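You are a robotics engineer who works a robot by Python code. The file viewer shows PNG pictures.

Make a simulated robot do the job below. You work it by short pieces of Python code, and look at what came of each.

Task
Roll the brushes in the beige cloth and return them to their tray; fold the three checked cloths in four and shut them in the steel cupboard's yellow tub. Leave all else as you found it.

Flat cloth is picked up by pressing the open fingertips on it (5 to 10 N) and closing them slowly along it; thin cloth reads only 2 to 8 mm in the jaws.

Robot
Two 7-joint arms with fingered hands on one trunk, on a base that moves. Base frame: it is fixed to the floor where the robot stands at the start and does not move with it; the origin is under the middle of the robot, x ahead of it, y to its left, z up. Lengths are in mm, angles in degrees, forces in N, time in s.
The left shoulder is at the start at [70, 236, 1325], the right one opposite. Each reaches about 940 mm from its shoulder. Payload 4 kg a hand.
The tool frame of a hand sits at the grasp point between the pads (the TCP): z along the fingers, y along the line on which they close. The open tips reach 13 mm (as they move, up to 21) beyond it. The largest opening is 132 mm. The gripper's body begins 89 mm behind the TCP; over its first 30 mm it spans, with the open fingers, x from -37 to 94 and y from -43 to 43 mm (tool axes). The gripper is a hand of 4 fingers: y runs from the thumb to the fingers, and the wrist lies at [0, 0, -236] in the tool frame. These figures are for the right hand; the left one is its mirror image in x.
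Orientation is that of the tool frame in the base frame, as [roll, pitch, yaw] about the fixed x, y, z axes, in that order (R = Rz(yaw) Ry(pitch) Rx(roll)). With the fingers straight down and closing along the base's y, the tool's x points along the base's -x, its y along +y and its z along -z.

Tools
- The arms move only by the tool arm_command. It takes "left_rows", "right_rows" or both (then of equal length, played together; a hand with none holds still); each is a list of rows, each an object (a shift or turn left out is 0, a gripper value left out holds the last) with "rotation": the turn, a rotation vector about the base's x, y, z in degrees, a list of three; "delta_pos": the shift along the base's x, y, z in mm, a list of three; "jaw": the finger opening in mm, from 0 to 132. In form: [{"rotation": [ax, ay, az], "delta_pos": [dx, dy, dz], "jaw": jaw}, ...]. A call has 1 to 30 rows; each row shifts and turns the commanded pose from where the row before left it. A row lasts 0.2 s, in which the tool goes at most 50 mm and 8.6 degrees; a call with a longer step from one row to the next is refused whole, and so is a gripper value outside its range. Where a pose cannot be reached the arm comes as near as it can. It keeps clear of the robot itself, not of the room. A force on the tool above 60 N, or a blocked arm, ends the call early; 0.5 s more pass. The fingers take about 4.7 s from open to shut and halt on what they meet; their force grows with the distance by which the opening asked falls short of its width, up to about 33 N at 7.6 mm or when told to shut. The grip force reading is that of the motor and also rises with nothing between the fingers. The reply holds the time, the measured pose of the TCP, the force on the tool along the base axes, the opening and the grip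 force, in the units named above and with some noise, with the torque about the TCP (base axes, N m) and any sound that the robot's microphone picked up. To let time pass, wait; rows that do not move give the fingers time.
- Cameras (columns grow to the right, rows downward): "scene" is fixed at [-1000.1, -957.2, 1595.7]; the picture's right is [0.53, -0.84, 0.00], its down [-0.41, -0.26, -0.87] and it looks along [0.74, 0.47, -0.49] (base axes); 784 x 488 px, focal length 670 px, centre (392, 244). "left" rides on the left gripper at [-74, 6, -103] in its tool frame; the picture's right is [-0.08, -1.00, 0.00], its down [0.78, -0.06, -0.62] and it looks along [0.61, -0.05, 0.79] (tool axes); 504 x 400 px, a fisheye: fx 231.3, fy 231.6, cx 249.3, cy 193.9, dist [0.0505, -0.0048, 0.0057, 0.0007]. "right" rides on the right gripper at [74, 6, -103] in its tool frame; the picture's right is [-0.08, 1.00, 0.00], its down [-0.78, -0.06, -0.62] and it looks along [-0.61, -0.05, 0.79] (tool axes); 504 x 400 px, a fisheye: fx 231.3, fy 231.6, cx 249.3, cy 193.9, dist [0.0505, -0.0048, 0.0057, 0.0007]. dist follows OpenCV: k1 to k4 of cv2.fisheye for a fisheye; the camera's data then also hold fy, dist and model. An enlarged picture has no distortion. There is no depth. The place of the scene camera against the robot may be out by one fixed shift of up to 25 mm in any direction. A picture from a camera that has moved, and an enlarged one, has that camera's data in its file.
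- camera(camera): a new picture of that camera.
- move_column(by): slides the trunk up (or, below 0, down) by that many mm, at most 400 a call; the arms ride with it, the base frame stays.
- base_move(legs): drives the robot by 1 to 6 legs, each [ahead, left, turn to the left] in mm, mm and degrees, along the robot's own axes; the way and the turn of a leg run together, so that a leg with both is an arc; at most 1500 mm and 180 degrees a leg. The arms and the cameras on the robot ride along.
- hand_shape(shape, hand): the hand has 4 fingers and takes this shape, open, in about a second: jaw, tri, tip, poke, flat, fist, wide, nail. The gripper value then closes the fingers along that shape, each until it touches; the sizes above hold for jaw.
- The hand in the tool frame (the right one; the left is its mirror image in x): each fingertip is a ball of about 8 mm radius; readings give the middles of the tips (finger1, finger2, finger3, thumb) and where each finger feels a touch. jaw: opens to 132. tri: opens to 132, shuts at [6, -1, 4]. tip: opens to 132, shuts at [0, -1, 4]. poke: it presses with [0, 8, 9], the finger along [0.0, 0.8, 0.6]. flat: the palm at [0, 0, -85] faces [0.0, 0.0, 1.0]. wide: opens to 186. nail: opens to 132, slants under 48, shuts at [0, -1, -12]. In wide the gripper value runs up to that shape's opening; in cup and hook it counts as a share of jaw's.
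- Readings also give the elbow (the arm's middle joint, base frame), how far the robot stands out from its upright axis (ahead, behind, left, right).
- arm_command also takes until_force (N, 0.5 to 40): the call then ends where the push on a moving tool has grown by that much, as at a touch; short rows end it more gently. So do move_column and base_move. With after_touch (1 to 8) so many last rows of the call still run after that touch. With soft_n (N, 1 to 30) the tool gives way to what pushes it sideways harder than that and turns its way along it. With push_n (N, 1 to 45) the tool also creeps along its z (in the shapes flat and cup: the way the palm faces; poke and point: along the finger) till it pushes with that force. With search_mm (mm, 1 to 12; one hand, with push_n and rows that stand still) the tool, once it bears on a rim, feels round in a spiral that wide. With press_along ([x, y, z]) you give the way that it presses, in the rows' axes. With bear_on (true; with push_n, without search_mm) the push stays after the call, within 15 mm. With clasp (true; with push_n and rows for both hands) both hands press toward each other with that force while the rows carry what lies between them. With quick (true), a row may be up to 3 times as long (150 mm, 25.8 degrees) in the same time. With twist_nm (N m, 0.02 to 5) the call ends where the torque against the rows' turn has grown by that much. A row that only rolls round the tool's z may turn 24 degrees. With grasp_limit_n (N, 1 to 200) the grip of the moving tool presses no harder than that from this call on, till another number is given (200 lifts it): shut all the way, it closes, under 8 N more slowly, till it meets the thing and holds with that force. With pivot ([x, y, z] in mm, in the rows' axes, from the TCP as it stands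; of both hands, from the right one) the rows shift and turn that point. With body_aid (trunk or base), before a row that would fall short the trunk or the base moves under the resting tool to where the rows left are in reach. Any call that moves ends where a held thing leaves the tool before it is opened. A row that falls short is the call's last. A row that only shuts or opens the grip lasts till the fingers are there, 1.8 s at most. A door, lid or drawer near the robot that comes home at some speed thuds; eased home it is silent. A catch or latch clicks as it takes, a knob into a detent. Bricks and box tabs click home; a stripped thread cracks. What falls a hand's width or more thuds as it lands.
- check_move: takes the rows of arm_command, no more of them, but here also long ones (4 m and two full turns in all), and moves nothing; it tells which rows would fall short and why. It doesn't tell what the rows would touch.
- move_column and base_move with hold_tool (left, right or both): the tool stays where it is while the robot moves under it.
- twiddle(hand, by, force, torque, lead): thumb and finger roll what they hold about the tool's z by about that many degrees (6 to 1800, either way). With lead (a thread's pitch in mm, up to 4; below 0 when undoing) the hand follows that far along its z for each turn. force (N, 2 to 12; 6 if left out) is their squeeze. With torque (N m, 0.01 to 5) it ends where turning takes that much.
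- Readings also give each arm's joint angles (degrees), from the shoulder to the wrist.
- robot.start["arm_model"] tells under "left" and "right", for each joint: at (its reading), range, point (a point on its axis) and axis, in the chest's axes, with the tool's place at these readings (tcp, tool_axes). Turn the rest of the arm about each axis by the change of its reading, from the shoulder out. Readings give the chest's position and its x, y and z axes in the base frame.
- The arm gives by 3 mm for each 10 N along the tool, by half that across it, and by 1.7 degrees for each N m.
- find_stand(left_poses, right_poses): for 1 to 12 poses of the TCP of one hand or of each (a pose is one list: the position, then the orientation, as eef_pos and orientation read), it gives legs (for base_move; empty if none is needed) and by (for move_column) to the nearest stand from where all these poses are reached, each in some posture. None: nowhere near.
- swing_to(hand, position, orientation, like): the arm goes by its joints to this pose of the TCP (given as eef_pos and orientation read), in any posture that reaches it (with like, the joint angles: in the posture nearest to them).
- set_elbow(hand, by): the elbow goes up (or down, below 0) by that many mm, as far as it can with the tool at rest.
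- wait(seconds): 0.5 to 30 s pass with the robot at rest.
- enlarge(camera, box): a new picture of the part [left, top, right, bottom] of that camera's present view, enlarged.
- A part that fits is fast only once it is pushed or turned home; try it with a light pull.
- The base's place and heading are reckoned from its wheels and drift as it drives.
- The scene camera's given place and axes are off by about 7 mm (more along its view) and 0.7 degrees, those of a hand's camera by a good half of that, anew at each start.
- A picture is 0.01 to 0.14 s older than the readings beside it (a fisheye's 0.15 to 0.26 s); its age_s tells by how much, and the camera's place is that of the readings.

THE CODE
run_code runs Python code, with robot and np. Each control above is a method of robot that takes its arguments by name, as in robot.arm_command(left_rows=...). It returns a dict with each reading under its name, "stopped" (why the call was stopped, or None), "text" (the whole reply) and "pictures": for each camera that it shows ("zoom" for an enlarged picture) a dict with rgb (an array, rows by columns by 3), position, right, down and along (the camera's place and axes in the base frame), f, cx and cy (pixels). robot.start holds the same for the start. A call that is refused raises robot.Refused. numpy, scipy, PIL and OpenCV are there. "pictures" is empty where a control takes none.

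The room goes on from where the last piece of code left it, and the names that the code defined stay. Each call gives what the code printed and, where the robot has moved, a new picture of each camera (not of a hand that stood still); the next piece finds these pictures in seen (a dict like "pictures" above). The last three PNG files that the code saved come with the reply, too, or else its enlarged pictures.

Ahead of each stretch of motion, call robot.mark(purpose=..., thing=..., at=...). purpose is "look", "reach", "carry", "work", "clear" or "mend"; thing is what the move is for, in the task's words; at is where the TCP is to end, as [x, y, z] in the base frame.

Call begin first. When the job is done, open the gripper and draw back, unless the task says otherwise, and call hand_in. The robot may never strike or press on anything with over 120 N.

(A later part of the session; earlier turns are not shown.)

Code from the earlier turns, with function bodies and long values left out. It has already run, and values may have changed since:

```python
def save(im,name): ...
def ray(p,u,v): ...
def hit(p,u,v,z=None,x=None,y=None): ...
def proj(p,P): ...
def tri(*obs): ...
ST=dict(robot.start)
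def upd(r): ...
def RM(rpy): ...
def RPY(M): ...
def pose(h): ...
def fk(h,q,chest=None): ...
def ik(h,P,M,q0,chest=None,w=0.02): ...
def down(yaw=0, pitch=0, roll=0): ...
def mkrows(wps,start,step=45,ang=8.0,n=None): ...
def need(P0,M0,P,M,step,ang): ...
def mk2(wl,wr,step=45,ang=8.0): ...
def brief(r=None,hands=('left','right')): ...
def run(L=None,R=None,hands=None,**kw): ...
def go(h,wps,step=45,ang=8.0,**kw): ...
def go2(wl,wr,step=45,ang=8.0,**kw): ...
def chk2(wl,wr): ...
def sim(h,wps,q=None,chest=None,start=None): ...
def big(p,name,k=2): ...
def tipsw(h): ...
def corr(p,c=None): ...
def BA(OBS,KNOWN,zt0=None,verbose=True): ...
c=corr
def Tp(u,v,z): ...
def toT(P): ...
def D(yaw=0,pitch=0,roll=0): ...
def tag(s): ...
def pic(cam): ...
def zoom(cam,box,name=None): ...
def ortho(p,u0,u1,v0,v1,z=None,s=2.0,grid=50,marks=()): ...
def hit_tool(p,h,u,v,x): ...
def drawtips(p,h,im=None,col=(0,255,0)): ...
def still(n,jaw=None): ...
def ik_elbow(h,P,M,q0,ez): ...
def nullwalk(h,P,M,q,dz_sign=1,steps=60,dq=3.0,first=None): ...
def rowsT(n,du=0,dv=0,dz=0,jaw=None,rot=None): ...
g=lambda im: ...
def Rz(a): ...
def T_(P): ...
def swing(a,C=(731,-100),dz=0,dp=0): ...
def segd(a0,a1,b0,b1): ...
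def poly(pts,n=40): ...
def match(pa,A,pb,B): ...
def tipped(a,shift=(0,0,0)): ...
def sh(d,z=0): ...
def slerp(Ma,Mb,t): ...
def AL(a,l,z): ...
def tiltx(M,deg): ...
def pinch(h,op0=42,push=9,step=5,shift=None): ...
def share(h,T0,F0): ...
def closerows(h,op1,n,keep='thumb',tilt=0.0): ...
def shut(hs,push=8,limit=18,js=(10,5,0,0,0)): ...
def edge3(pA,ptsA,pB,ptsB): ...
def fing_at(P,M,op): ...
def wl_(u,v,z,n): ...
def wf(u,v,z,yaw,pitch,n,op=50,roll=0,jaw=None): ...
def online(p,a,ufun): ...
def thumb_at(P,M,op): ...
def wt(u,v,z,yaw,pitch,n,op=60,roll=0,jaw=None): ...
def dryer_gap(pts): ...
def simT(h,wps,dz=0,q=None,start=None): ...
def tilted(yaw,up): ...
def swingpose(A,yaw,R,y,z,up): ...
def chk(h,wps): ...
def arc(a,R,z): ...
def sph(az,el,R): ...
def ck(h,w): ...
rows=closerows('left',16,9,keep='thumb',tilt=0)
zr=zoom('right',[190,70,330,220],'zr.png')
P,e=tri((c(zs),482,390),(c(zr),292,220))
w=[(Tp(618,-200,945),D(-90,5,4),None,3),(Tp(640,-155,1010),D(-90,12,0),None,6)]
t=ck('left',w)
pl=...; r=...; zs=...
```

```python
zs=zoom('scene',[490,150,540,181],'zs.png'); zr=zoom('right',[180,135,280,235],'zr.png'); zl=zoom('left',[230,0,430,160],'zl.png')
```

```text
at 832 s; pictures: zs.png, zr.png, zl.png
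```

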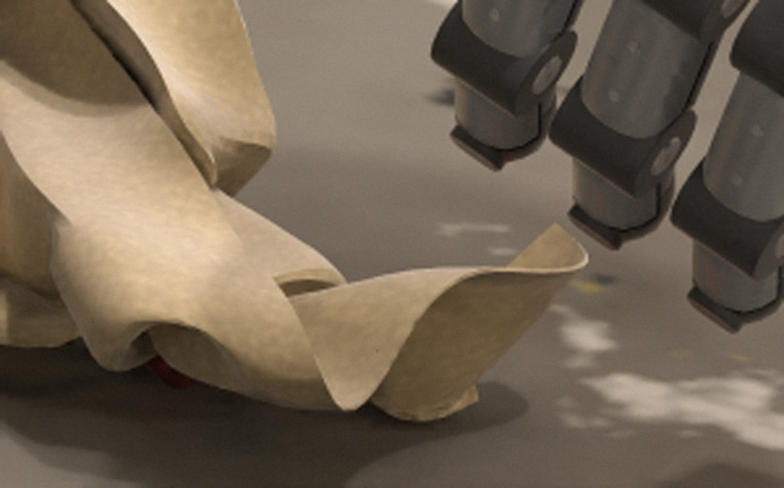

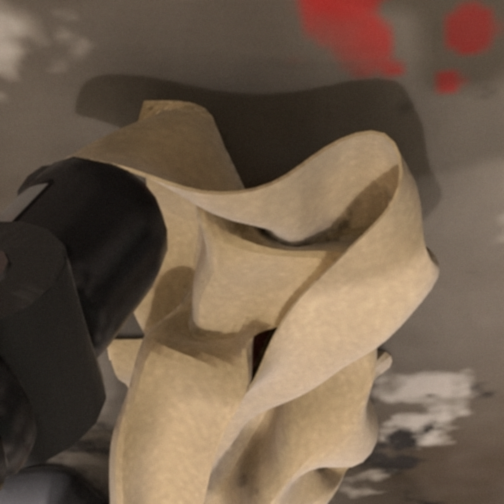

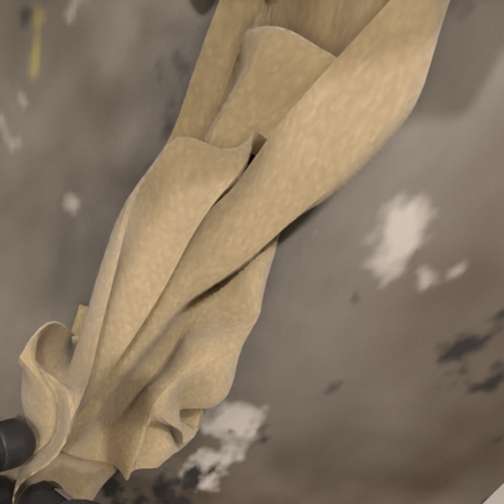

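```python
edge3(zs,[(586,262),(540,270),(470,270),(420,320),(350,405)],zr,[(60,150),(75,155),(150,178),(200,190),(240,190),(285,175),(330,148),(380,132),(400,160)])
print('foot',T_(tri((c(zs),478,392),(c(zr),143,102))[0]))
for z in (925,930,935,940): print(z,T_(hit(c(zs),558,226,z=z)))
print('tip',T_(hit(c(zs),178,375,z=907)))
```

```text
(586, 262) [ 615.3 -317.5  933.1] [0.0, 0.0]
(540, 270) [ 609.6 -312.2  932.2] [0.0, 0.0]
(470, 270) [ 593.2 -308.   936.3] [0.0, 0.0]
(420, 320) [ 572.3 -310.8  935. ] [0.0, 0.0]
(350, 405) [ 558.  -306.8  924.2] [0.6, 0.6]
foot [ 604.8 -305.3  910.6]
925 [ 644.  -297.1  925. ]
930 [ 633.  -302.8  930. ]
935 [ 621.9 -308.3  935. ]
940 [ 610.9 -314.   940. ]
tip [ 585.4 -260.   907. ]
at 832 s; pictures: none, as the robot has not moved
```

```python
robot.mark(purpose='mend',thing='beige cloth',at=list(map(float,Tp(600,-310,920))))
w=[(Tp(590,-330,985),D(30,0,12),40,8),(Tp(600,-313,962),D(0,0,8),36,4),(Tp(600,-311,921),D(0,0,5),34,4)]
t=ck('right',w); print(t)
if 'every row' in t:
    r=go('right',w,grasp_limit_n=20); brief(None,('right',)); print(T_(tipsw('right')[3]),T_(tipsw('right')[1]))
    pr=pic('right'); big(pr,'r.png')
```

```text
every row is in reach
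r p [558.6, -381.0, 920.9] o [174.7, 0.0, 173.0] F [-0.5, 1.3, -0.4] op 34.5 g 0.1 q [70, 31, -100, 90, -65, -14, 56]
  > right joints allow a turn about the tool's z of: [120.0, -250.0]
  > stops so far: 1, the hardest at 64 N
r p [558.6, -381.0, 920.9] o [174.7, 0.0, 173.0] F [-0.5, 1.3, -0.4] op 34.5 g 0.1 q [70, 31, -100, 90, -65, -14, 56]
[ 600.2 -336.8  916.3] [ 600.4 -286.5  918.5]
at 836 s; pictures: scene, right, r.png
```

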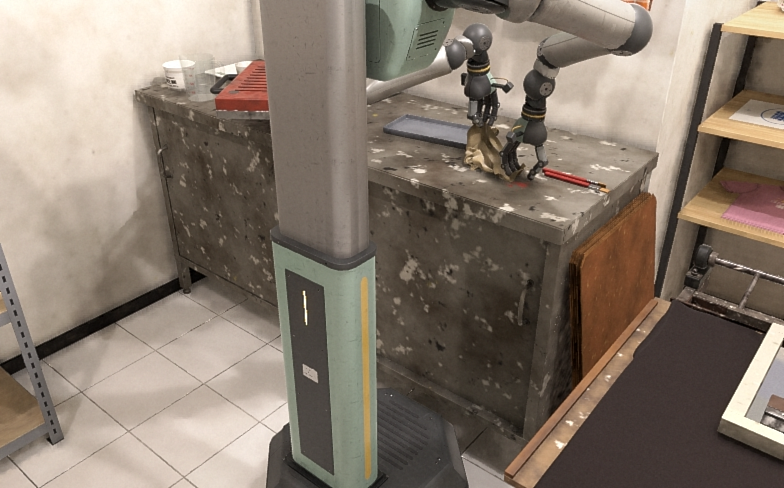

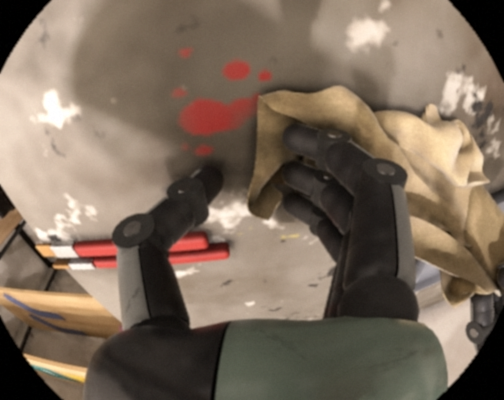

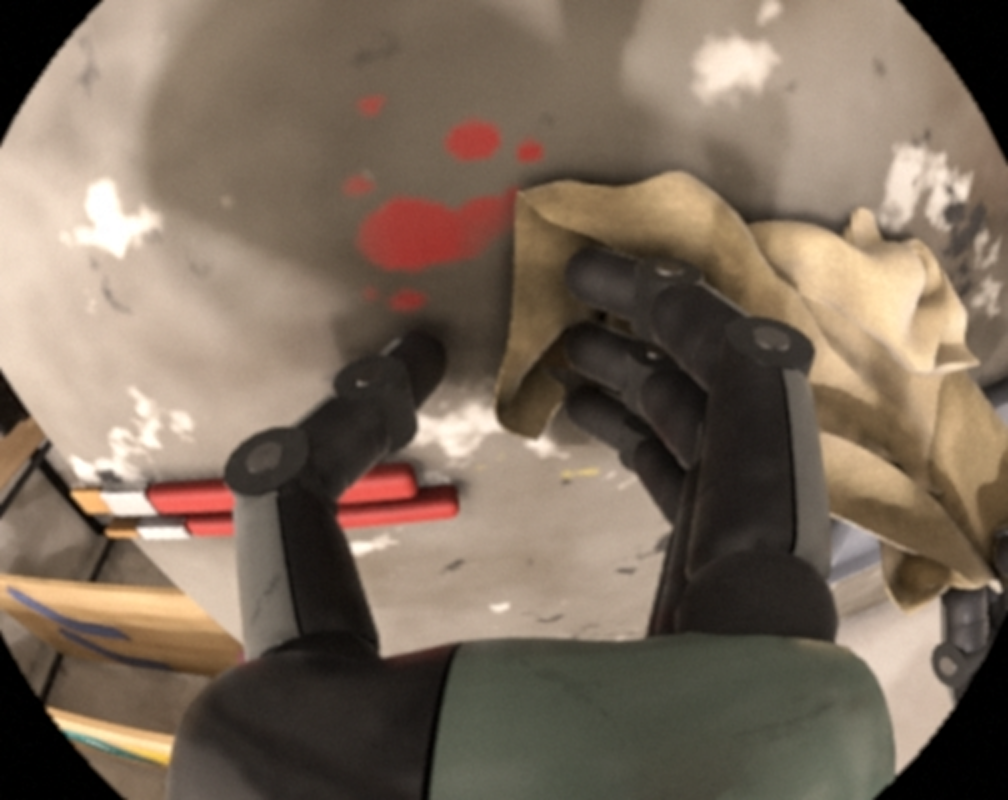

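```python
rows=[dict(delta_pos=[0,0.7,-1.0],rotation=[0,0,0],jaw=j) for j in (28,22,16)]+[dict(delta_pos=[0,0,0],rotation=[0,0,0],jaw=j) for j in (10,5,0,0,0)]
r=run(R=rows,grasp_limit_n=20); brief(r); print(T_(pose('right')[0]))
```

```text
r p [558.8, -378.6, 917.8] o [174.6, 0.0, 173.0] F [-0.3, 1.0, -0.1] op 1.0 g 20.1 q [70, 30, -100, 89, -65, -14, 56]
  > right joints allow a turn about the tool's z of: [120.0, -250.0]
  > stops so far: 1, the hardest at 64 N
l p [617.3, -230.2, 1007.1] o [168.4, -0.1, 83.1] F [0.9, -0.9, -0.7] op 1.0 g 8.9 q [17, -1, -32, 99, 6, -104, 26]
r p [558.8, -378.6, 917.8] o [174.6, 0.0, 173.0] F [-0.3, 1.0, -0.1] op 1.0 g 20.1 q [70, 30, -100, 89, -65, -14, 56]
  > right joints allow a turn about the tool's z of: [120.0, -250.0]
  > stops so far: 1, the hardest at 64 N
[ 600.2 -308.7  917.8]
at 839 s; pictures: scene, right
```

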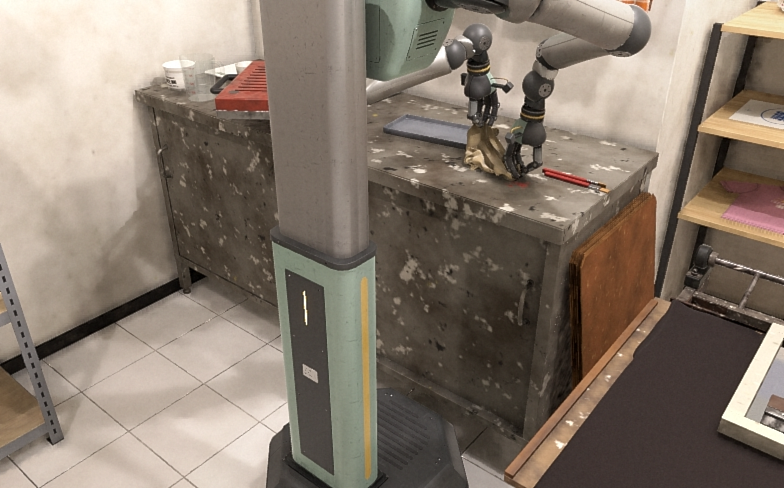

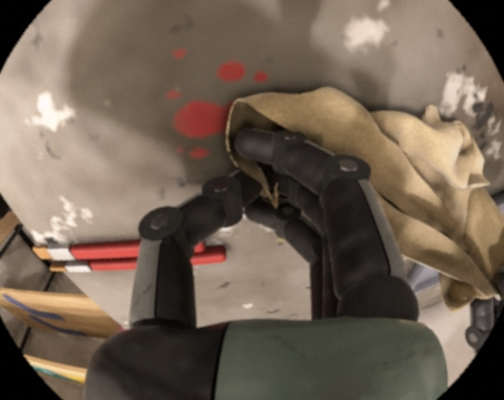

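```python
robot.mark(purpose='mend',thing='beige cloth',at=list(map(float,Tp(600,-310,1120))))
wl=[(Tp(630,-140,1030),D(-90,17,0),0,5),(Tp(620,-120,1125),D(-90,35,-3),0,7)]
wr=[(Tp(605,-315,1000),D(-10,8,10),0,5),(Tp(615,-310,1125),D(-40,22,12),0,7)]
r=chk2(wl,wr)
if 'every row' in r['text']:
    r=go2(wl,wr); brief(r)
    zs=zoom('scene',[420,60,600,190],'zs.png')
```

```text
every row is in reach
left fingertips at the last pose, as now bent (base frame): [[606.0, -218.0, 1128.0], [614.0, -196.0, 1128.0], [610.0, -172.0, 1124.0], [598.0, -194.0, 1122.0]]
right fingertips at the last pose, as now bent (base frame): [[558.0, -366.0, 1120.0], [583.0, -374.0, 1124.0], [589.0, -399.0, 1127.0], [572.0, -384.0, 1124.0]]
l p [601.5, -193.5, 1125.2] o [144.7, 2.4, 81.3] F [0.9, -0.7, -1.0] op 1.0 g 9.2 q [15, 16, -40, 128, 5, -100, 38]
r p [574.1, -382.2, 1124.7] o [157.2, 9.4, 133.7] F [-1.1, 1.4, -0.6] op 0.0 g 19.5 q [83, 46, -87, 124, -73, -24, 110]
  > left joints allow a turn about the tool's z of: [230.0, -150.0]
  > right joints allow a turn about the tool's z of: [60.0, -290.0]
  > stops so far: 1, the hardest at 64 N
l p [601.5, -193.5, 1125.2] o [144.7, 2.4, 81.3] F [0.9, -0.7, -1.0] op 1.0 g 9.2 q [15, 16, -40, 128, 5, -100, 38]
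r p [574.1, -382.2, 1124.7] o [157.2, 9.4, 133.7] F [-1.1, 1.4, -0.6] op 0.0 g 19.5 q [83, 46, -87, 124, -73, -24, 110]
  > left joints allow a turn about the tool's z of: [230.0, -150.0]
  > right joints allow a turn about the tool's z of: [60.0, -290.0]
  > stops so far: 1, the hardest at 64 N
at 842 s; pictures: scene, right, left, zs.png
```

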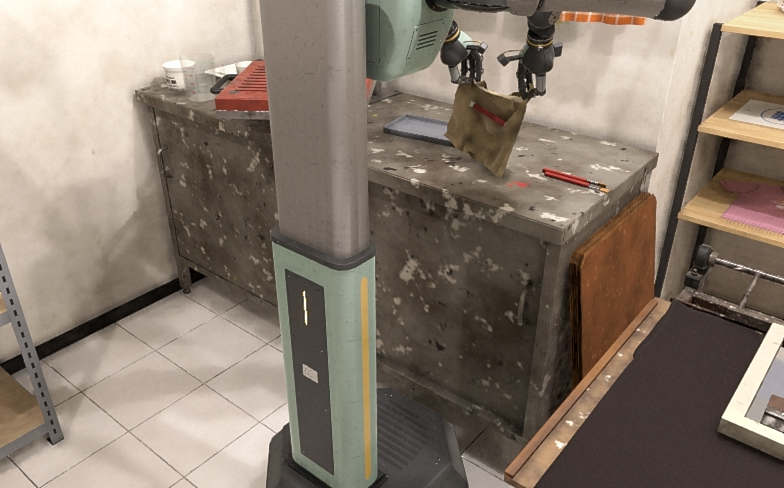

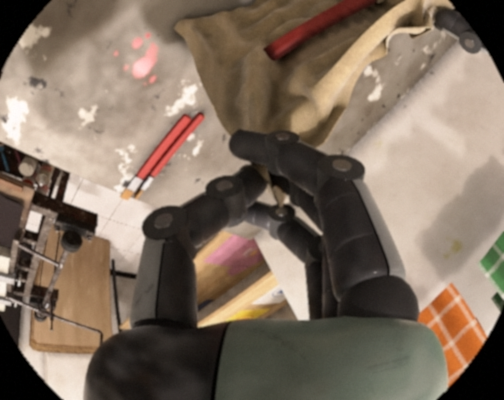

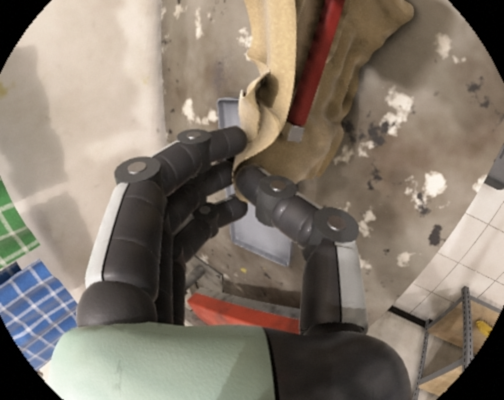

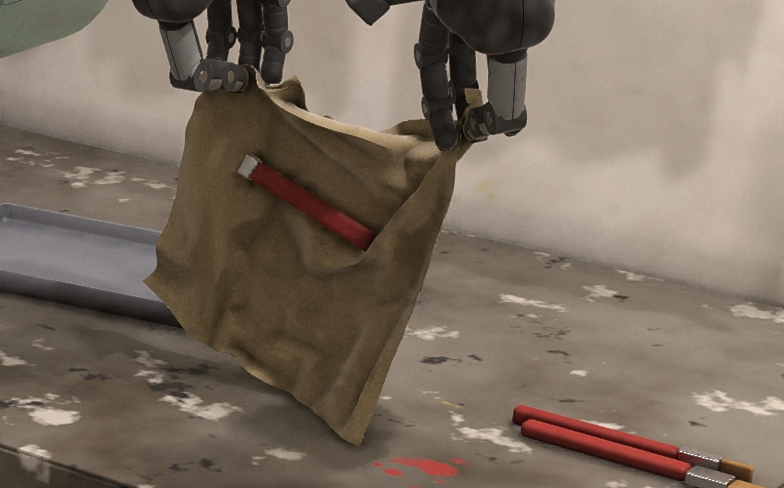

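```python
pl=pic('left'); pr=pic('right')
for n,o in dict(br=((c(zs),358,446),(c(pr),175,27),(c(pl),412,8)),tip=((c(zs),372,242),(c(pr),268,53)),fer=((c(zs),245,166),(c(pl),294,134))).items():
    P,e=tri(*o); print(n,T_(P),e)
for z in (940,950,960,970): print(z,T_(hit(c(zs),144,281,z=z)))
print(T_(pose('left')[0]),T_(pose('right')[0]))
zl=zoom('left',[200,40,400,220],'zl.png'); zr=zoom('right',[330,0,490,120],'zr.png')
print({k:v for k,v in ST.items() if 'robot x' in k or 'stands' in k})
```

```text
br [ 566.8 -270.7  902.3] [0.3, 0.5, 0.6]
tip [ 618.7 -237.5 1028.7] [0.5, 0.5]
fer [ 624.  -128.7 1059.3] [0.6, 0.6]
940 [656.1 -23.2 940. ]
950 [633.3 -38.8 950. ]
960 [610.7 -54.4 960. ]
970 [588.  -70.1 970. ]
[ 620.4 -119.8 1125.2] [ 615.9 -310.5 1124.7]
{'robot x, y, heading': [79.9, -191.0, -7.1], 'stands out': [550.0, 290.0, 390.0, 540.0]}
at 843 s; pictures: zl.png, zr.png
```

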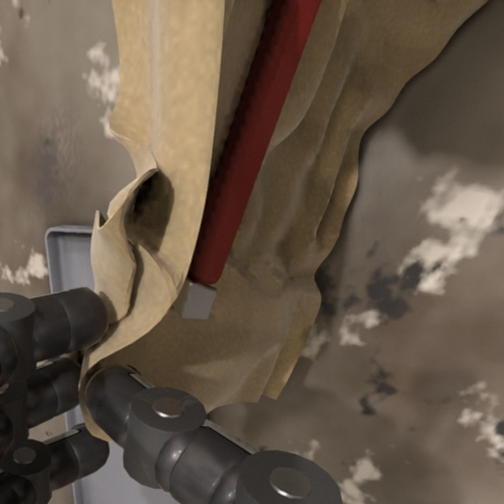

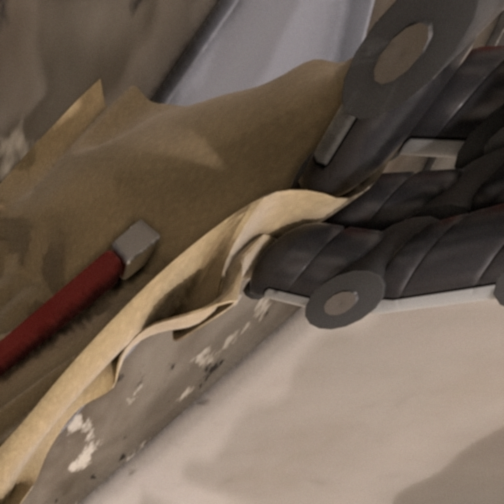

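```python
robot.mark(purpose='mend',thing='beige cloth',at=list(map(float,Tp(655,-312,950))))
r=robot.base_move(legs=[[-130,0,0]]); upd(r); brief(r); print(ST['robot x, y, heading'],T_(pose('left')[0]),T_(pose('right')[0]))
zs=zoom('scene',[400,70,580,200],'zs.png')
wl=[(Tp(478,-112,1085),D(-90,35,-3),0,3),(Tp(520,-108,1040),D(-90,33,-3),0,3),(Tp(580,-104,990),D(-90,32,-3),0,4),(Tp(635,-102,955),D(-90,32,-3),0,4)]
wr=[(Tp(478,-312,1125),D(-45,24,12),0,3),(Tp(530,-312,1070),D(-55,26,12),0,3),(Tp(605,-310,1005),D(-65,28,12),0,4),(Tp(670,-308,955),D(-70,30,12),0,4)]
r=chk2(wl,wr)
```

```text
l p [472.2, -176.7, 1125.9] o [144.7, 2.4, 81.4] F [0.5, -0.6, -0.7] op 1.0 g 9.2 q [15, 16, -40, 128, 5, -100, 38]
r p [445.3, -365.2, 1125.6] o [156.9, 9.2, 133.9] F [-0.2, 1.4, -0.7] op 0.0 g 19.8 q [82, 47, -87, 124, -72, -23, 110]
  > stops so far: 1, the hardest at 64 N
[-44.9, -180.3, -6.8] [ 490.  -118.7 1125.9] [ 485.9 -309.1 1125.6]
every row is in reach
left fingertips at the last pose, as now bent (base frame): [[624.0, -202.0, 956.0], [632.0, -180.0, 956.0], [628.0, -156.0, 952.0], [616.0, -178.0, 952.0]]
right fingertips at the last pose, as now bent (base frame): [[621.0, -366.0, 952.0], [643.0, -383.0, 955.0], [634.0, -410.0, 952.0], [628.0, -388.0, 954.0]]
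at 846 s; pictures: scene, right, left, zs.png
```

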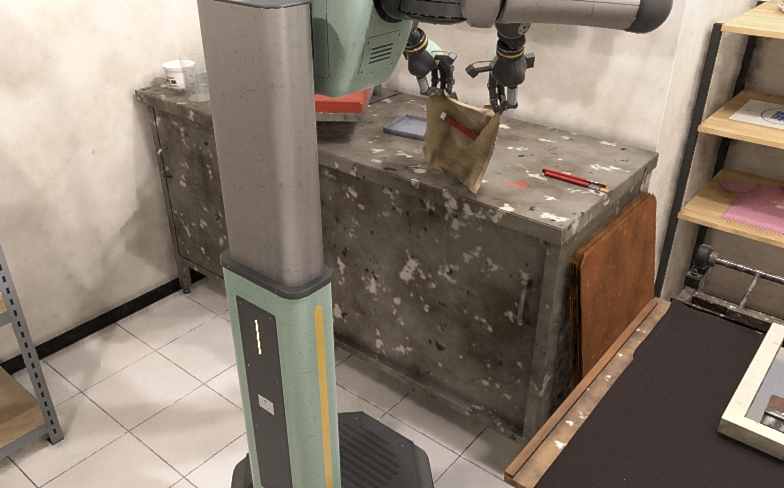

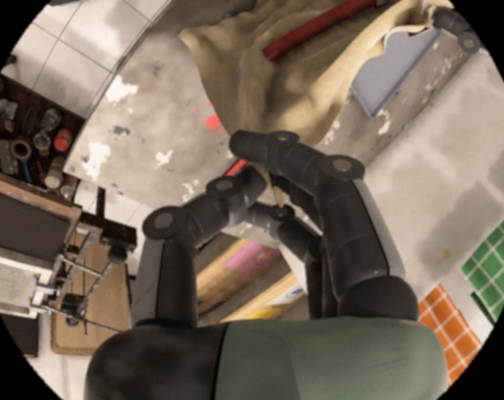

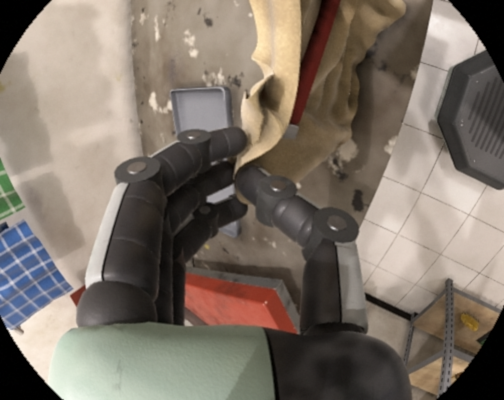

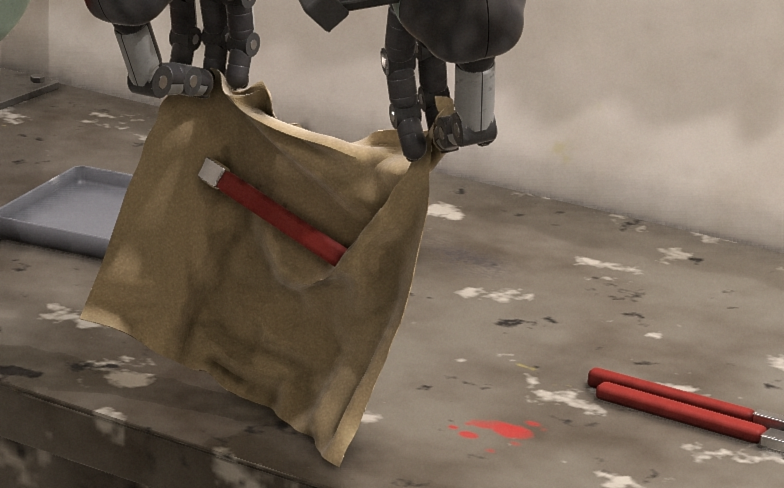

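```python
wl=[(Tp(484,-112,1090),D(-90,35,-3),0,7),(Tp(520,-108,1040),D(-90,33,-3),0,5),(Tp(580,-104,990),D(-90,32,-3),0,4),(Tp(635,-102,955),D(-90,32,-3),0,4)]
wr=[(Tp(484,-312,1128),D(12,22,12),0,7),(Tp(530,-312,1070),D(50,24,12),0,5),(Tp(605,-310,1005),D(70,27,12),0,4),(Tp(668,-306,958),D(80,30,12),0,4)]
r=chk2(wl,wr)
if 'every row' in r['text']:
    r=go2(wl,wr); brief(r)
    zs=zoom('scene',[410,110,570,210],'zs.png'); pl=pic('left'); pr=pic('right'); big(pl,'l.png'); big(pr,'r.png')
```

```text
every row is in reach
left fingertips at the last pose, as now bent (base frame): [[624.0, -202.0, 957.0], [632.0, -180.0, 956.0], [628.0, -156.0, 952.0], [616.0, -178.0, 952.0]]
right fingertips at the last pose, as now bent (base frame): [[627.0, -407.0, 952.0], [621.0, -381.0, 946.0], [634.0, -364.0, 964.0], [628.0, -385.0, 958.0]]
l p [620.0, -178.4, 954.2] o [147.9, 2.6, 81.6] F [0.9, -1.3, -0.5] op 0.0 g 9.5 q [18, 4, -26, 85, 0, -69, 27]
r p [627.7, -384.4, 956.8] o [-151.5, 15.3, -99.6] F [0.5, 0.2, 0.3] op 0.0 g 19.8 q [75, 30, -107, 78, -32, -19, -43]
  > left joints allow a turn about the tool's z of: [340.0, -60.0]
  > right joints allow a turn about the tool's z of: [340.0, -150.0]
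  > stops so far: 1, the hardest at 64 N
l p [620.0, -178.4, 954.2] o [147.9, 2.6, 81.6] F [0.9, -1.3, -0.5] op 0.0 g 9.5 q [18, 4, -26, 85, 0, -69, 27]
r p [627.7, -384.4, 956.8] o [-151.5, 15.3, -99.6] F [0.5, 0.2, 0.3] op 0.0 g 19.8 q [75, 30, -107, 78, -32, -19, -43]
  > left joints allow a turn about the tool's z of: [340.0, -60.0]
  > right joints allow a turn about the tool's z of: [340.0, -150.0]
  > stops so far: 1, the hardest at 64 N
at 853 s; pictures: scene, right, left, zs.png, l.png, r.png
```

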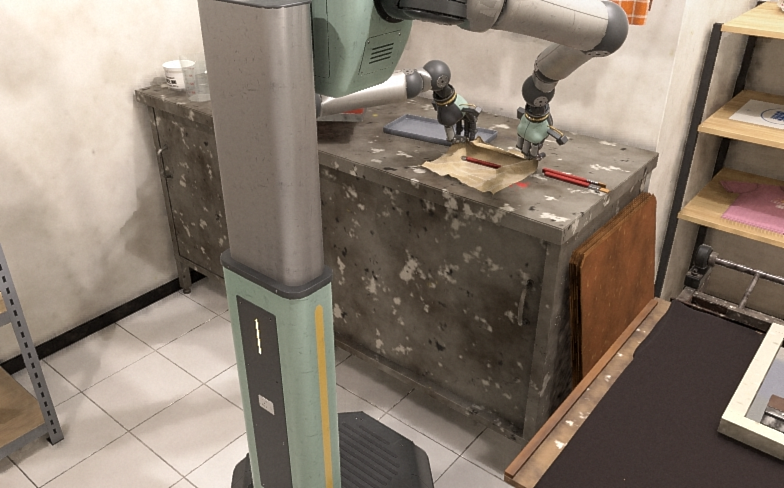

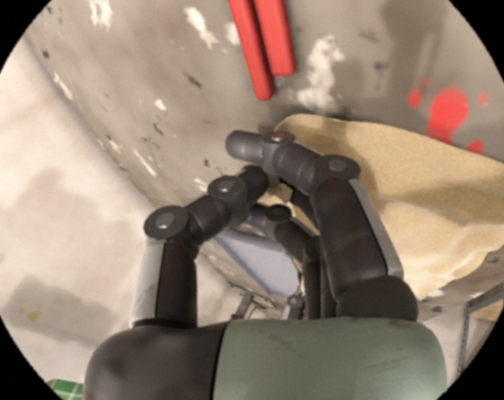

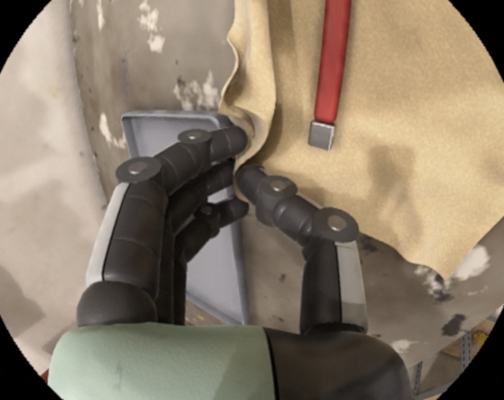

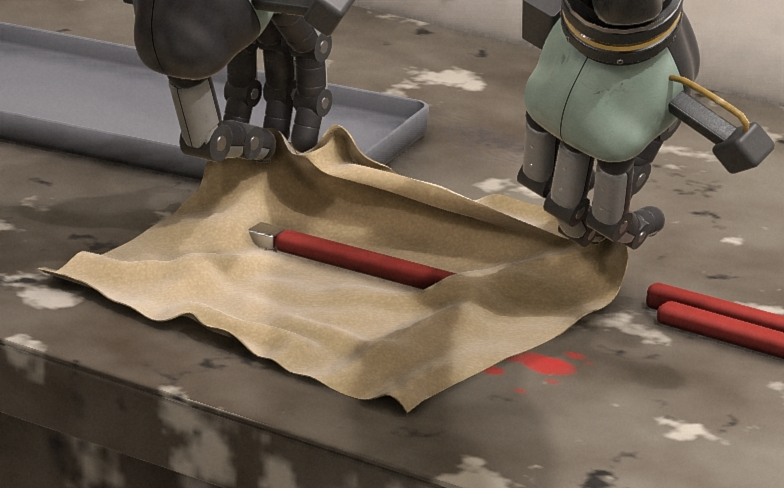

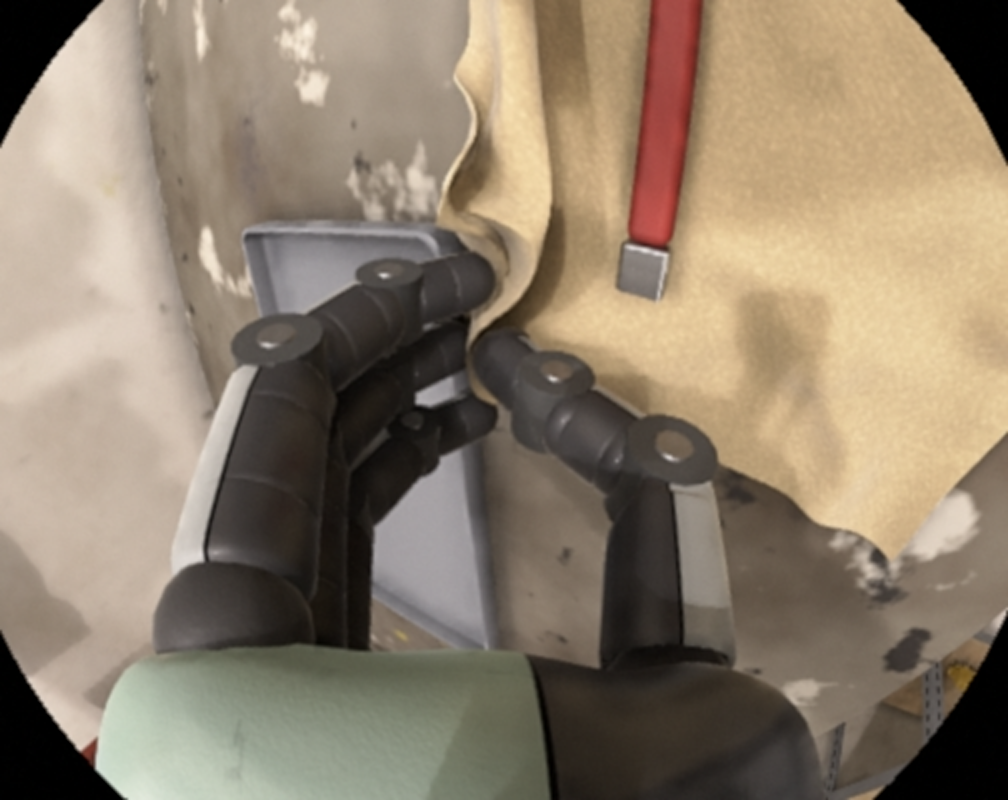

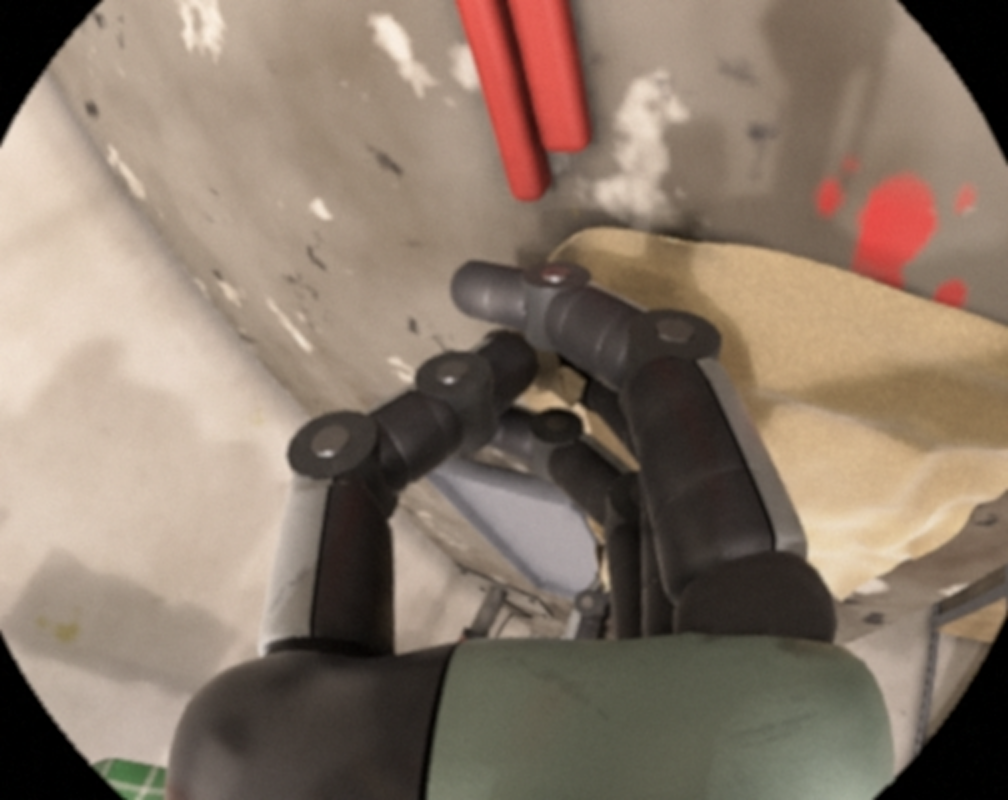

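```python
P,e=tri((c(zs),279,240),(c(pl),651/2,242/2)); print('handle end',T_(P),e); z0=P[2]
print(T_(hit(c(pl),676/2,4/2,z=z0)), T_(hit(c(zs),440,277,z=z0)))
robot.mark(purpose='mend',thing='brush',at=list(map(float,Tp(590,-238,918))))
PL,ML=pose('left')
wl=[(Tp(640,-98,948),D(-90,32,-8),0,3),(Tp(640,-98,948),D(-90,32,-12),0,3),(Tp(640,-98,948),D(-90,32,-16),0,3),(Tp(640,-98,948),D(-90,32,-20),0,4)]
wr=[(Tp(684,-308,940),D(82,26,8),0,3),(Tp(686,-308,940),D(82,26,8),22,3),(Tp(672,-305,985),D(84,18,6),40,3),(Tp(600,-250,985),D(86,4,4),40,4)]
r=chk2(wl,wr)
if 'every row' in r['text']:
    r=go2(wl,wr); brief(r)
    zs=zoom('scene',[410,110,570,210],'zs.png'); pl=pic('left'); pr=pic('right'); big(pr,'r.png'); save(ortho(pr,430,730,-370,-40,z=908,s=2.5),'o.png')
```

```text
handle end [ 612.2 -133.3  907.3] [0.0, 0.0]
[ 617.5 -203.7  907.3] [ 623.7 -232.1  907.3]
every row is in reach
left fingertips at the last pose, as now bent (base frame): [[624.0, -197.0, 956.0], [636.0, -178.0, 949.0], [634.0, -155.0, 940.0], [620.0, -174.0, 945.0]]
right fingertips at the last pose, as now bent (base frame): [[567.0, -344.0, 983.0], [555.0, -318.0, 977.0], [575.0, -299.0, 986.0], [566.0, -321.0, 986.0]]
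l p [622.4, -173.6, 948.2] o [146.6, 16.6, 72.3] F [0.7, -0.7, -0.6] op 0.0 g 9.1 q [15, -8, 5, 82, -31, -64, 21]
r p [565.7, -319.9, 985.9] o [-176.3, 4.1, -100.9] F [0.4, 0.3, -0.6] op 39.5 g 0.0 q [82, 13, -104, 64, -66, -1, -34]
  > left joints allow a turn about the tool's z of: [320.0, 0.0]
  > right joints allow a turn about the tool's z of: [220.0, -160.0]
  > stops so far: 1, the hardest at 64 N
l p [622.4, -173.6, 948.2] o [146.6, 16.6, 72.3] F [0.7, -0.7, -0.6] op 0.0 g 9.1 q [15, -8, 5, 82, -31, -64, 21]
r p [565.7, -319.9, 985.9] o [-176.3, 4.1, -100.9] F [0.4, 0.3, -0.6] op 39.5 g 0.0 q [82, 13, -104, 64, -66, -1, -34]
  > left joints allow a turn about the tool's z of: [320.0, 0.0]
  > right joints allow a turn about the tool's z of: [220.0, -160.0]
  > stops so far: 1, the hardest at 64 N
at 856 s; pictures: scene, right, left, zs.png, r.png, o.png
```

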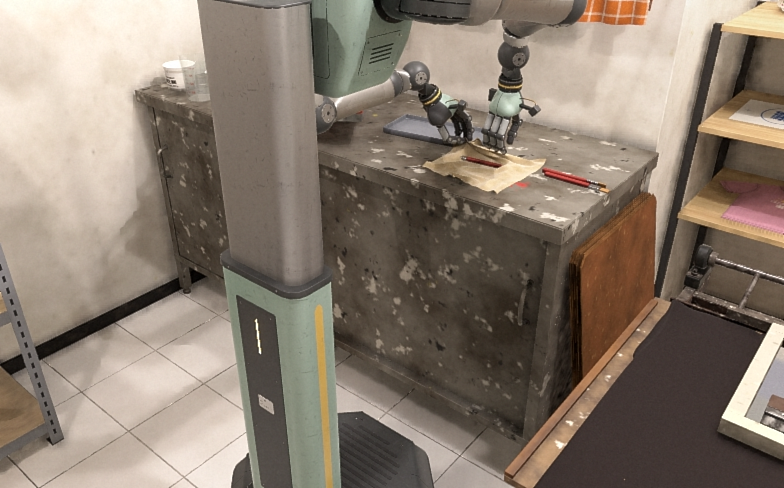

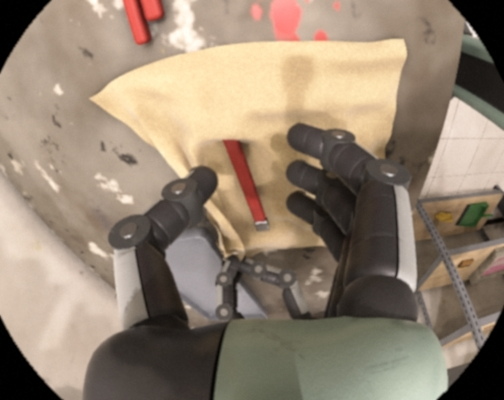

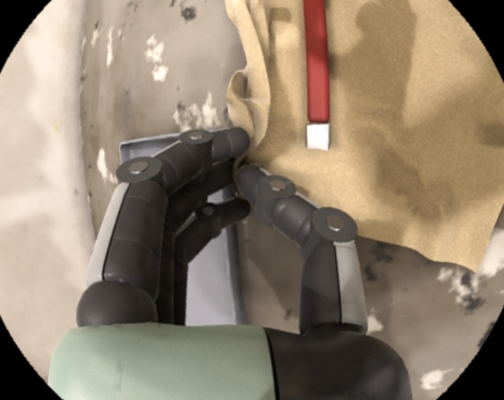

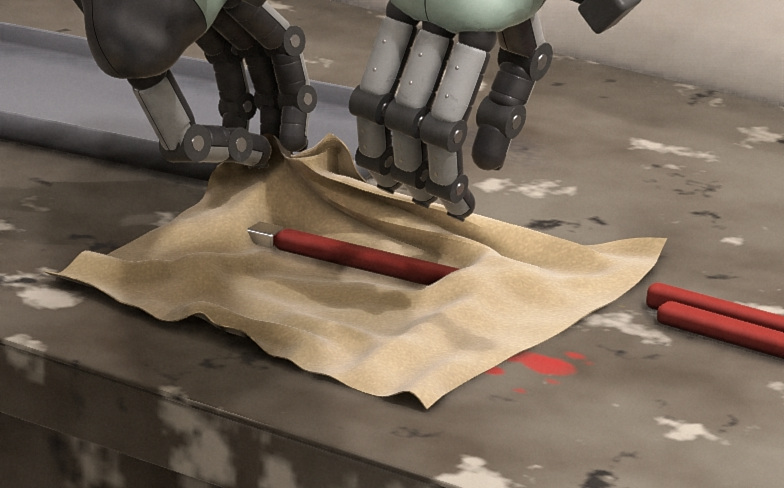

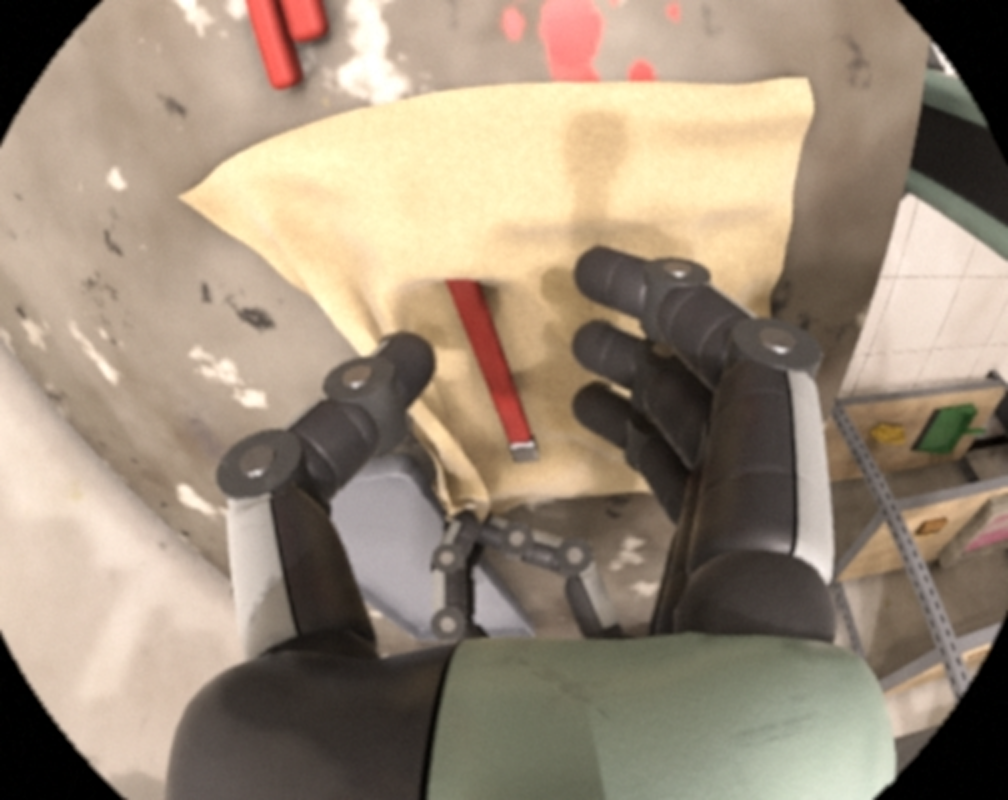

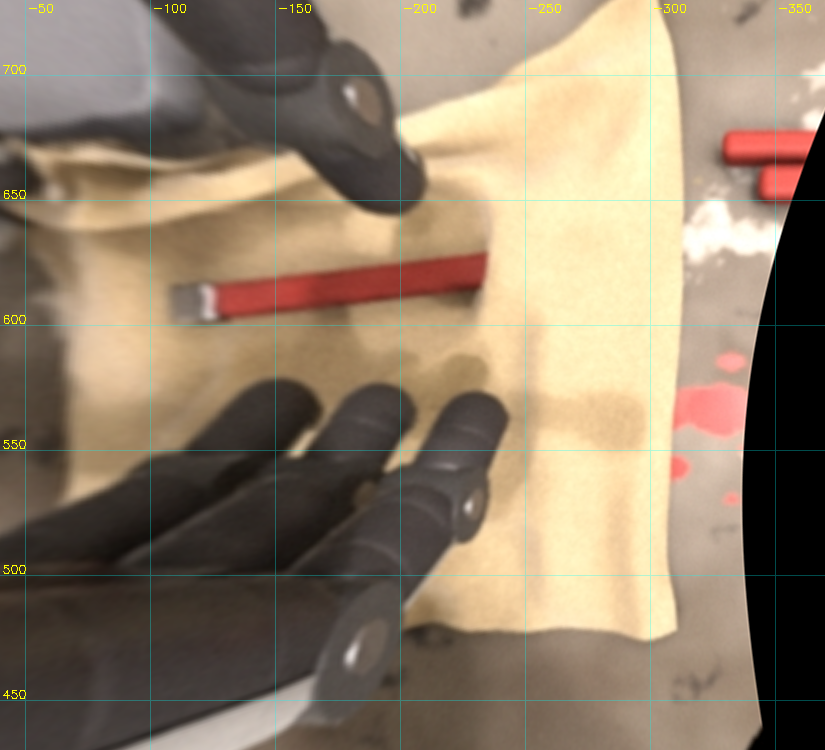

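```python
r=run(L=still(2,jaw=0),grasp_limit_n=28); brief(None,('left',))
wl=[(Tp(642,-70,944),D(-90,32,-22),None,3),(Tp(644,-50,940),D(-90,32,-24),None,3)]
wr=[(Tp(610,-215,975),D(92,2,2),32,3),(Tp(614,-172,950),D(96,0,0),28,3)]
r=chk2(wl,wr)
if 'every row' in r['text']:
    r=go2(wl,wr); brief(r)
    zs=zoom('scene',[410,110,570,210],'zs.png'); pl=pic('left'); pr=pic('right'); big(pr,'r.png'); save(ortho(pr,540,700,-270,-60,z=909,s=4),'o.png')
```

```text
l p [622.4, -173.5, 948.0] o [146.7, 16.6, 72.3] F [1.0, -0.8, -0.7] op 0.0 g 12.7 q [15, -8, 5, 82, -31, -64, 21]
  > left joints allow a turn about the tool's z of: [320.0, 0.0]
  > stops so far: 1, the hardest at 64 N
l p [622.4, -173.5, 948.0] o [146.7, 16.6, 72.3] F [1.0, -0.8, -0.7] op 0.0 g 12.7 q [15, -8, 5, 82, -31, -64, 21]
every row is in reach
left fingertips at the last pose, as now bent (base frame): [[632.0, -149.0, 949.0], [648.0, -132.0, 942.0], [643.0, -109.0, 931.0], [631.0, -128.0, 937.0]]
right fingertips at the last pose, as now bent (base frame): [[560.0, -268.0, 945.0], [560.0, -245.0, 945.0], [561.0, -222.0, 945.0], [618.0, -246.0, 946.0]]
l p [634.0, -127.2, 940.0] o [145.7, 20.3, 69.8] F [1.2, -0.9, -0.5] op 0.0 g 11.9 q [19, -9, 19, 77, -45, -63, 20]
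r p [590.7, -244.3, 948.7] o [-179.9, -0.2, -90.9] F [0.1, 0.3, -0.6] op 27.0 g 0.0 q [75, -20, -129, 16, -65, 27, -49]
  > left joints allow a turn about the tool's z of: [310.0, 0.0]
  > right joints allow a turn about the tool's z of: [80.0, -150.0]
  > stops so far: 1, the hardest at 64 N
l p [634.0, -127.2, 940.0] o [145.7, 20.3, 69.8] F [1.2, -0.9, -0.5] op 0.0 g 11.9 q [19, -9, 19, 77, -45, -63, 20]
r p [590.7, -244.3, 948.7] o [-179.9, -0.2, -90.9] F [0.1, 0.3, -0.6] op 27.0 g 0.0 q [75, -20, -129, 16, -65, 27, -49]
  > left joints allow a turn about the tool's z of: [310.0, 0.0]
  > right joints allow a turn about the tool's z of: [80.0, -150.0]
  > stops so far: 1, the hardest at 64 N
at 859 s; pictures: scene, right, left, zs.png, r.png, o.png
```

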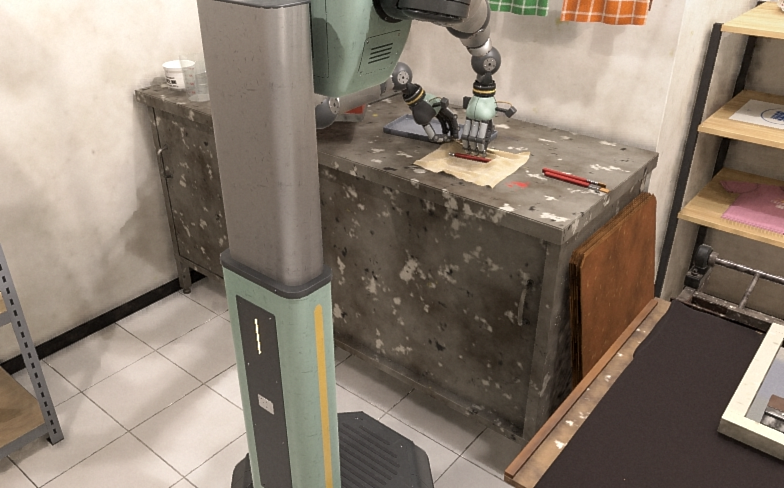

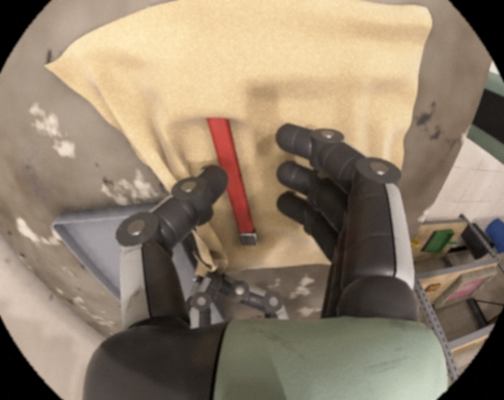

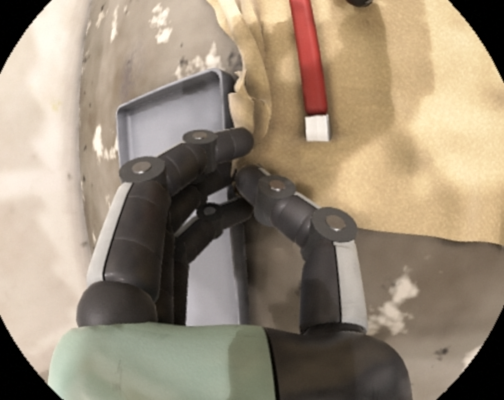

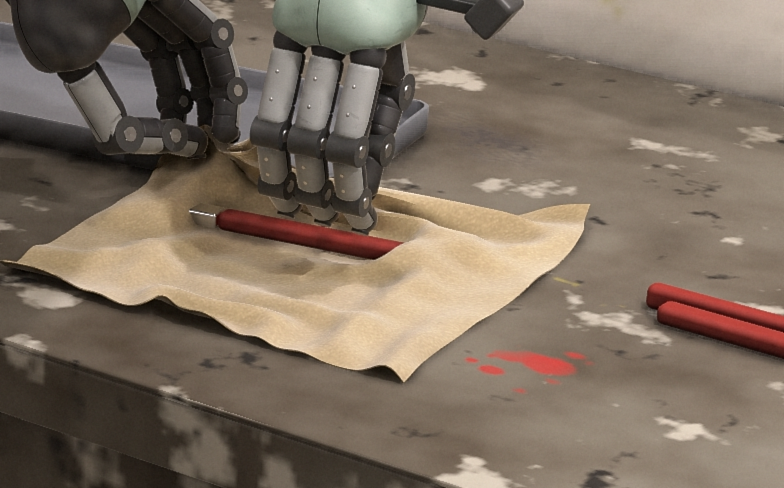

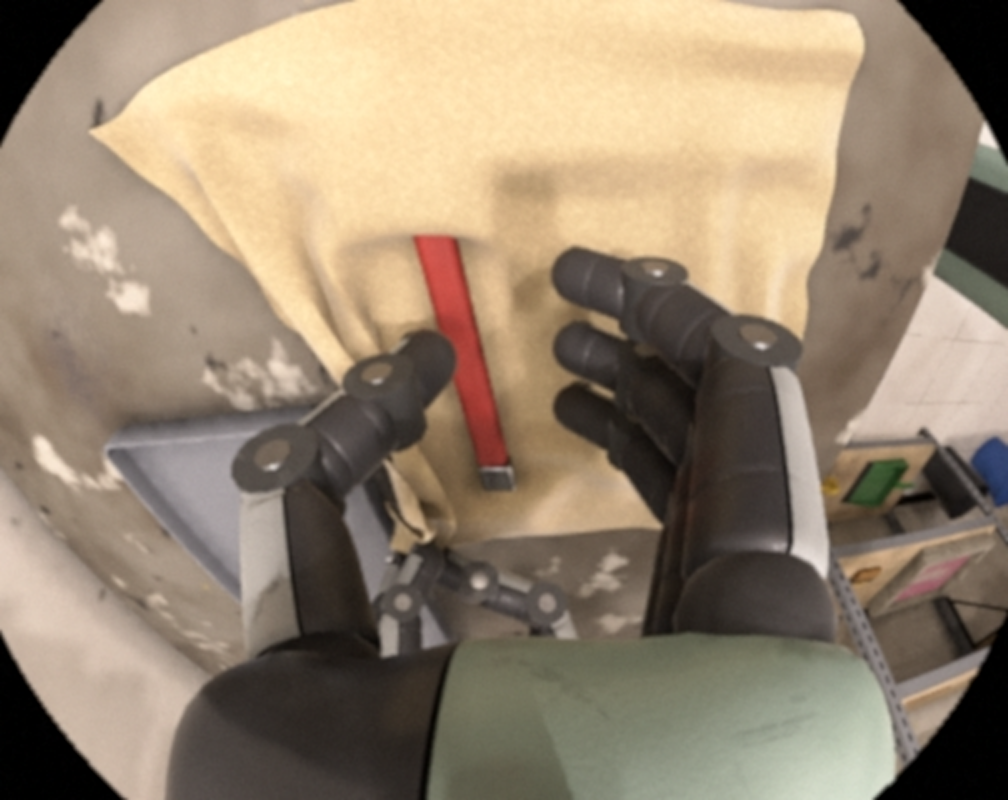

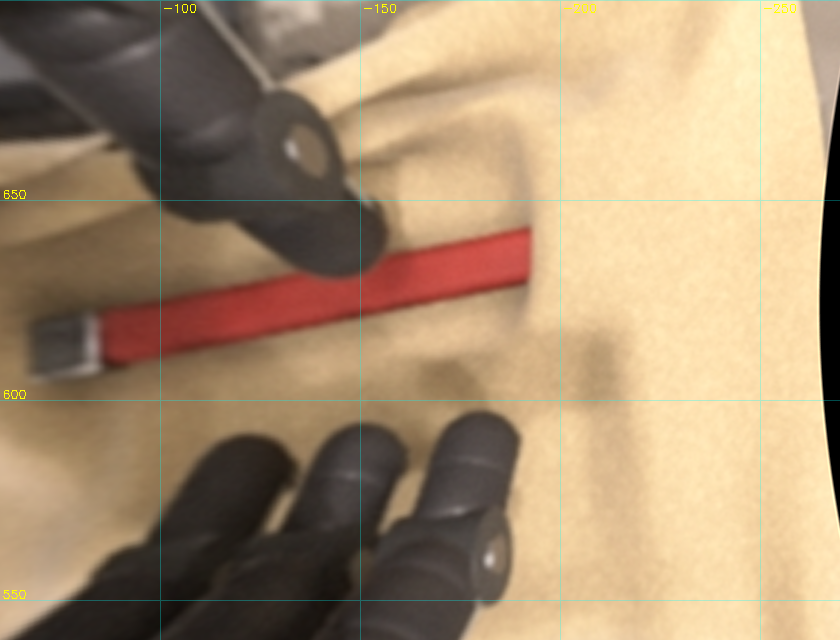

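```python
robot.mark(purpose='mend',thing='beige cloth',at=list(map(float,Tp(640,-252,918))))
r=robot.base_move(legs=[[60,0,0]],hold_tool='both'); upd(r); brief(r); print(T_(pose('left')[0]),T_(pose('right')[0]))
w=[(Tp(630,-225,955),D(40,0,0),22,7),(Tp(641,-250,940),D(8,0,0),20,4),(Tp(641,-250,921),D(8,0,0),20,2)]
t=ck('right',w); print(t)
if 'every row' in t:
    r=go('right',w); brief(None,('right',))
    zs=zoom('scene',[410,110,570,210],'zs.png'); pr=pic('right'); big(pr,'r.png')
```

```text
l p [632.1, -126.1, 939.8] o [145.3, 20.7, 69.7] F [1.0, -0.8, -0.6] op 0.0 g 12.7 q [15, -10, 21, 82, -48, -64, 21]
r p [588.4, -243.3, 949.5] o [-179.8, -0.2, -90.9] F [0.4, 0.2, -0.5] op 27.0 g 0.0 q [74, -9, -100, 33, -73, -3, -53]
  > stops so far: 1, the hardest at 64 N
  > cut short: leg 1
[642.7 -49.2 939.8] [ 613.4 -170.8  949.5]
every row is in reach
r p [609.0, -325.7, 920.2] o [-179.8, -0.2, -178.8] F [-0.6, 1.1, -0.4] op 20.2 g 0.2 q [69, -8, -82, 13, -71, -15, 9]
  > right joints allow a turn about the tool's z of: [290.0, -230.0]
  > stops so far: 1, the hardest at 64 N
r p [609.0, -325.7, 920.2] o [-179.8, -0.2, -178.8] F [-0.6, 1.1, -0.4] op 20.2 g 0.2 q [69, -8, -82, 13, -71, -15, 9]
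at 865 s; pictures: scene, right, zs.png, r.png
```

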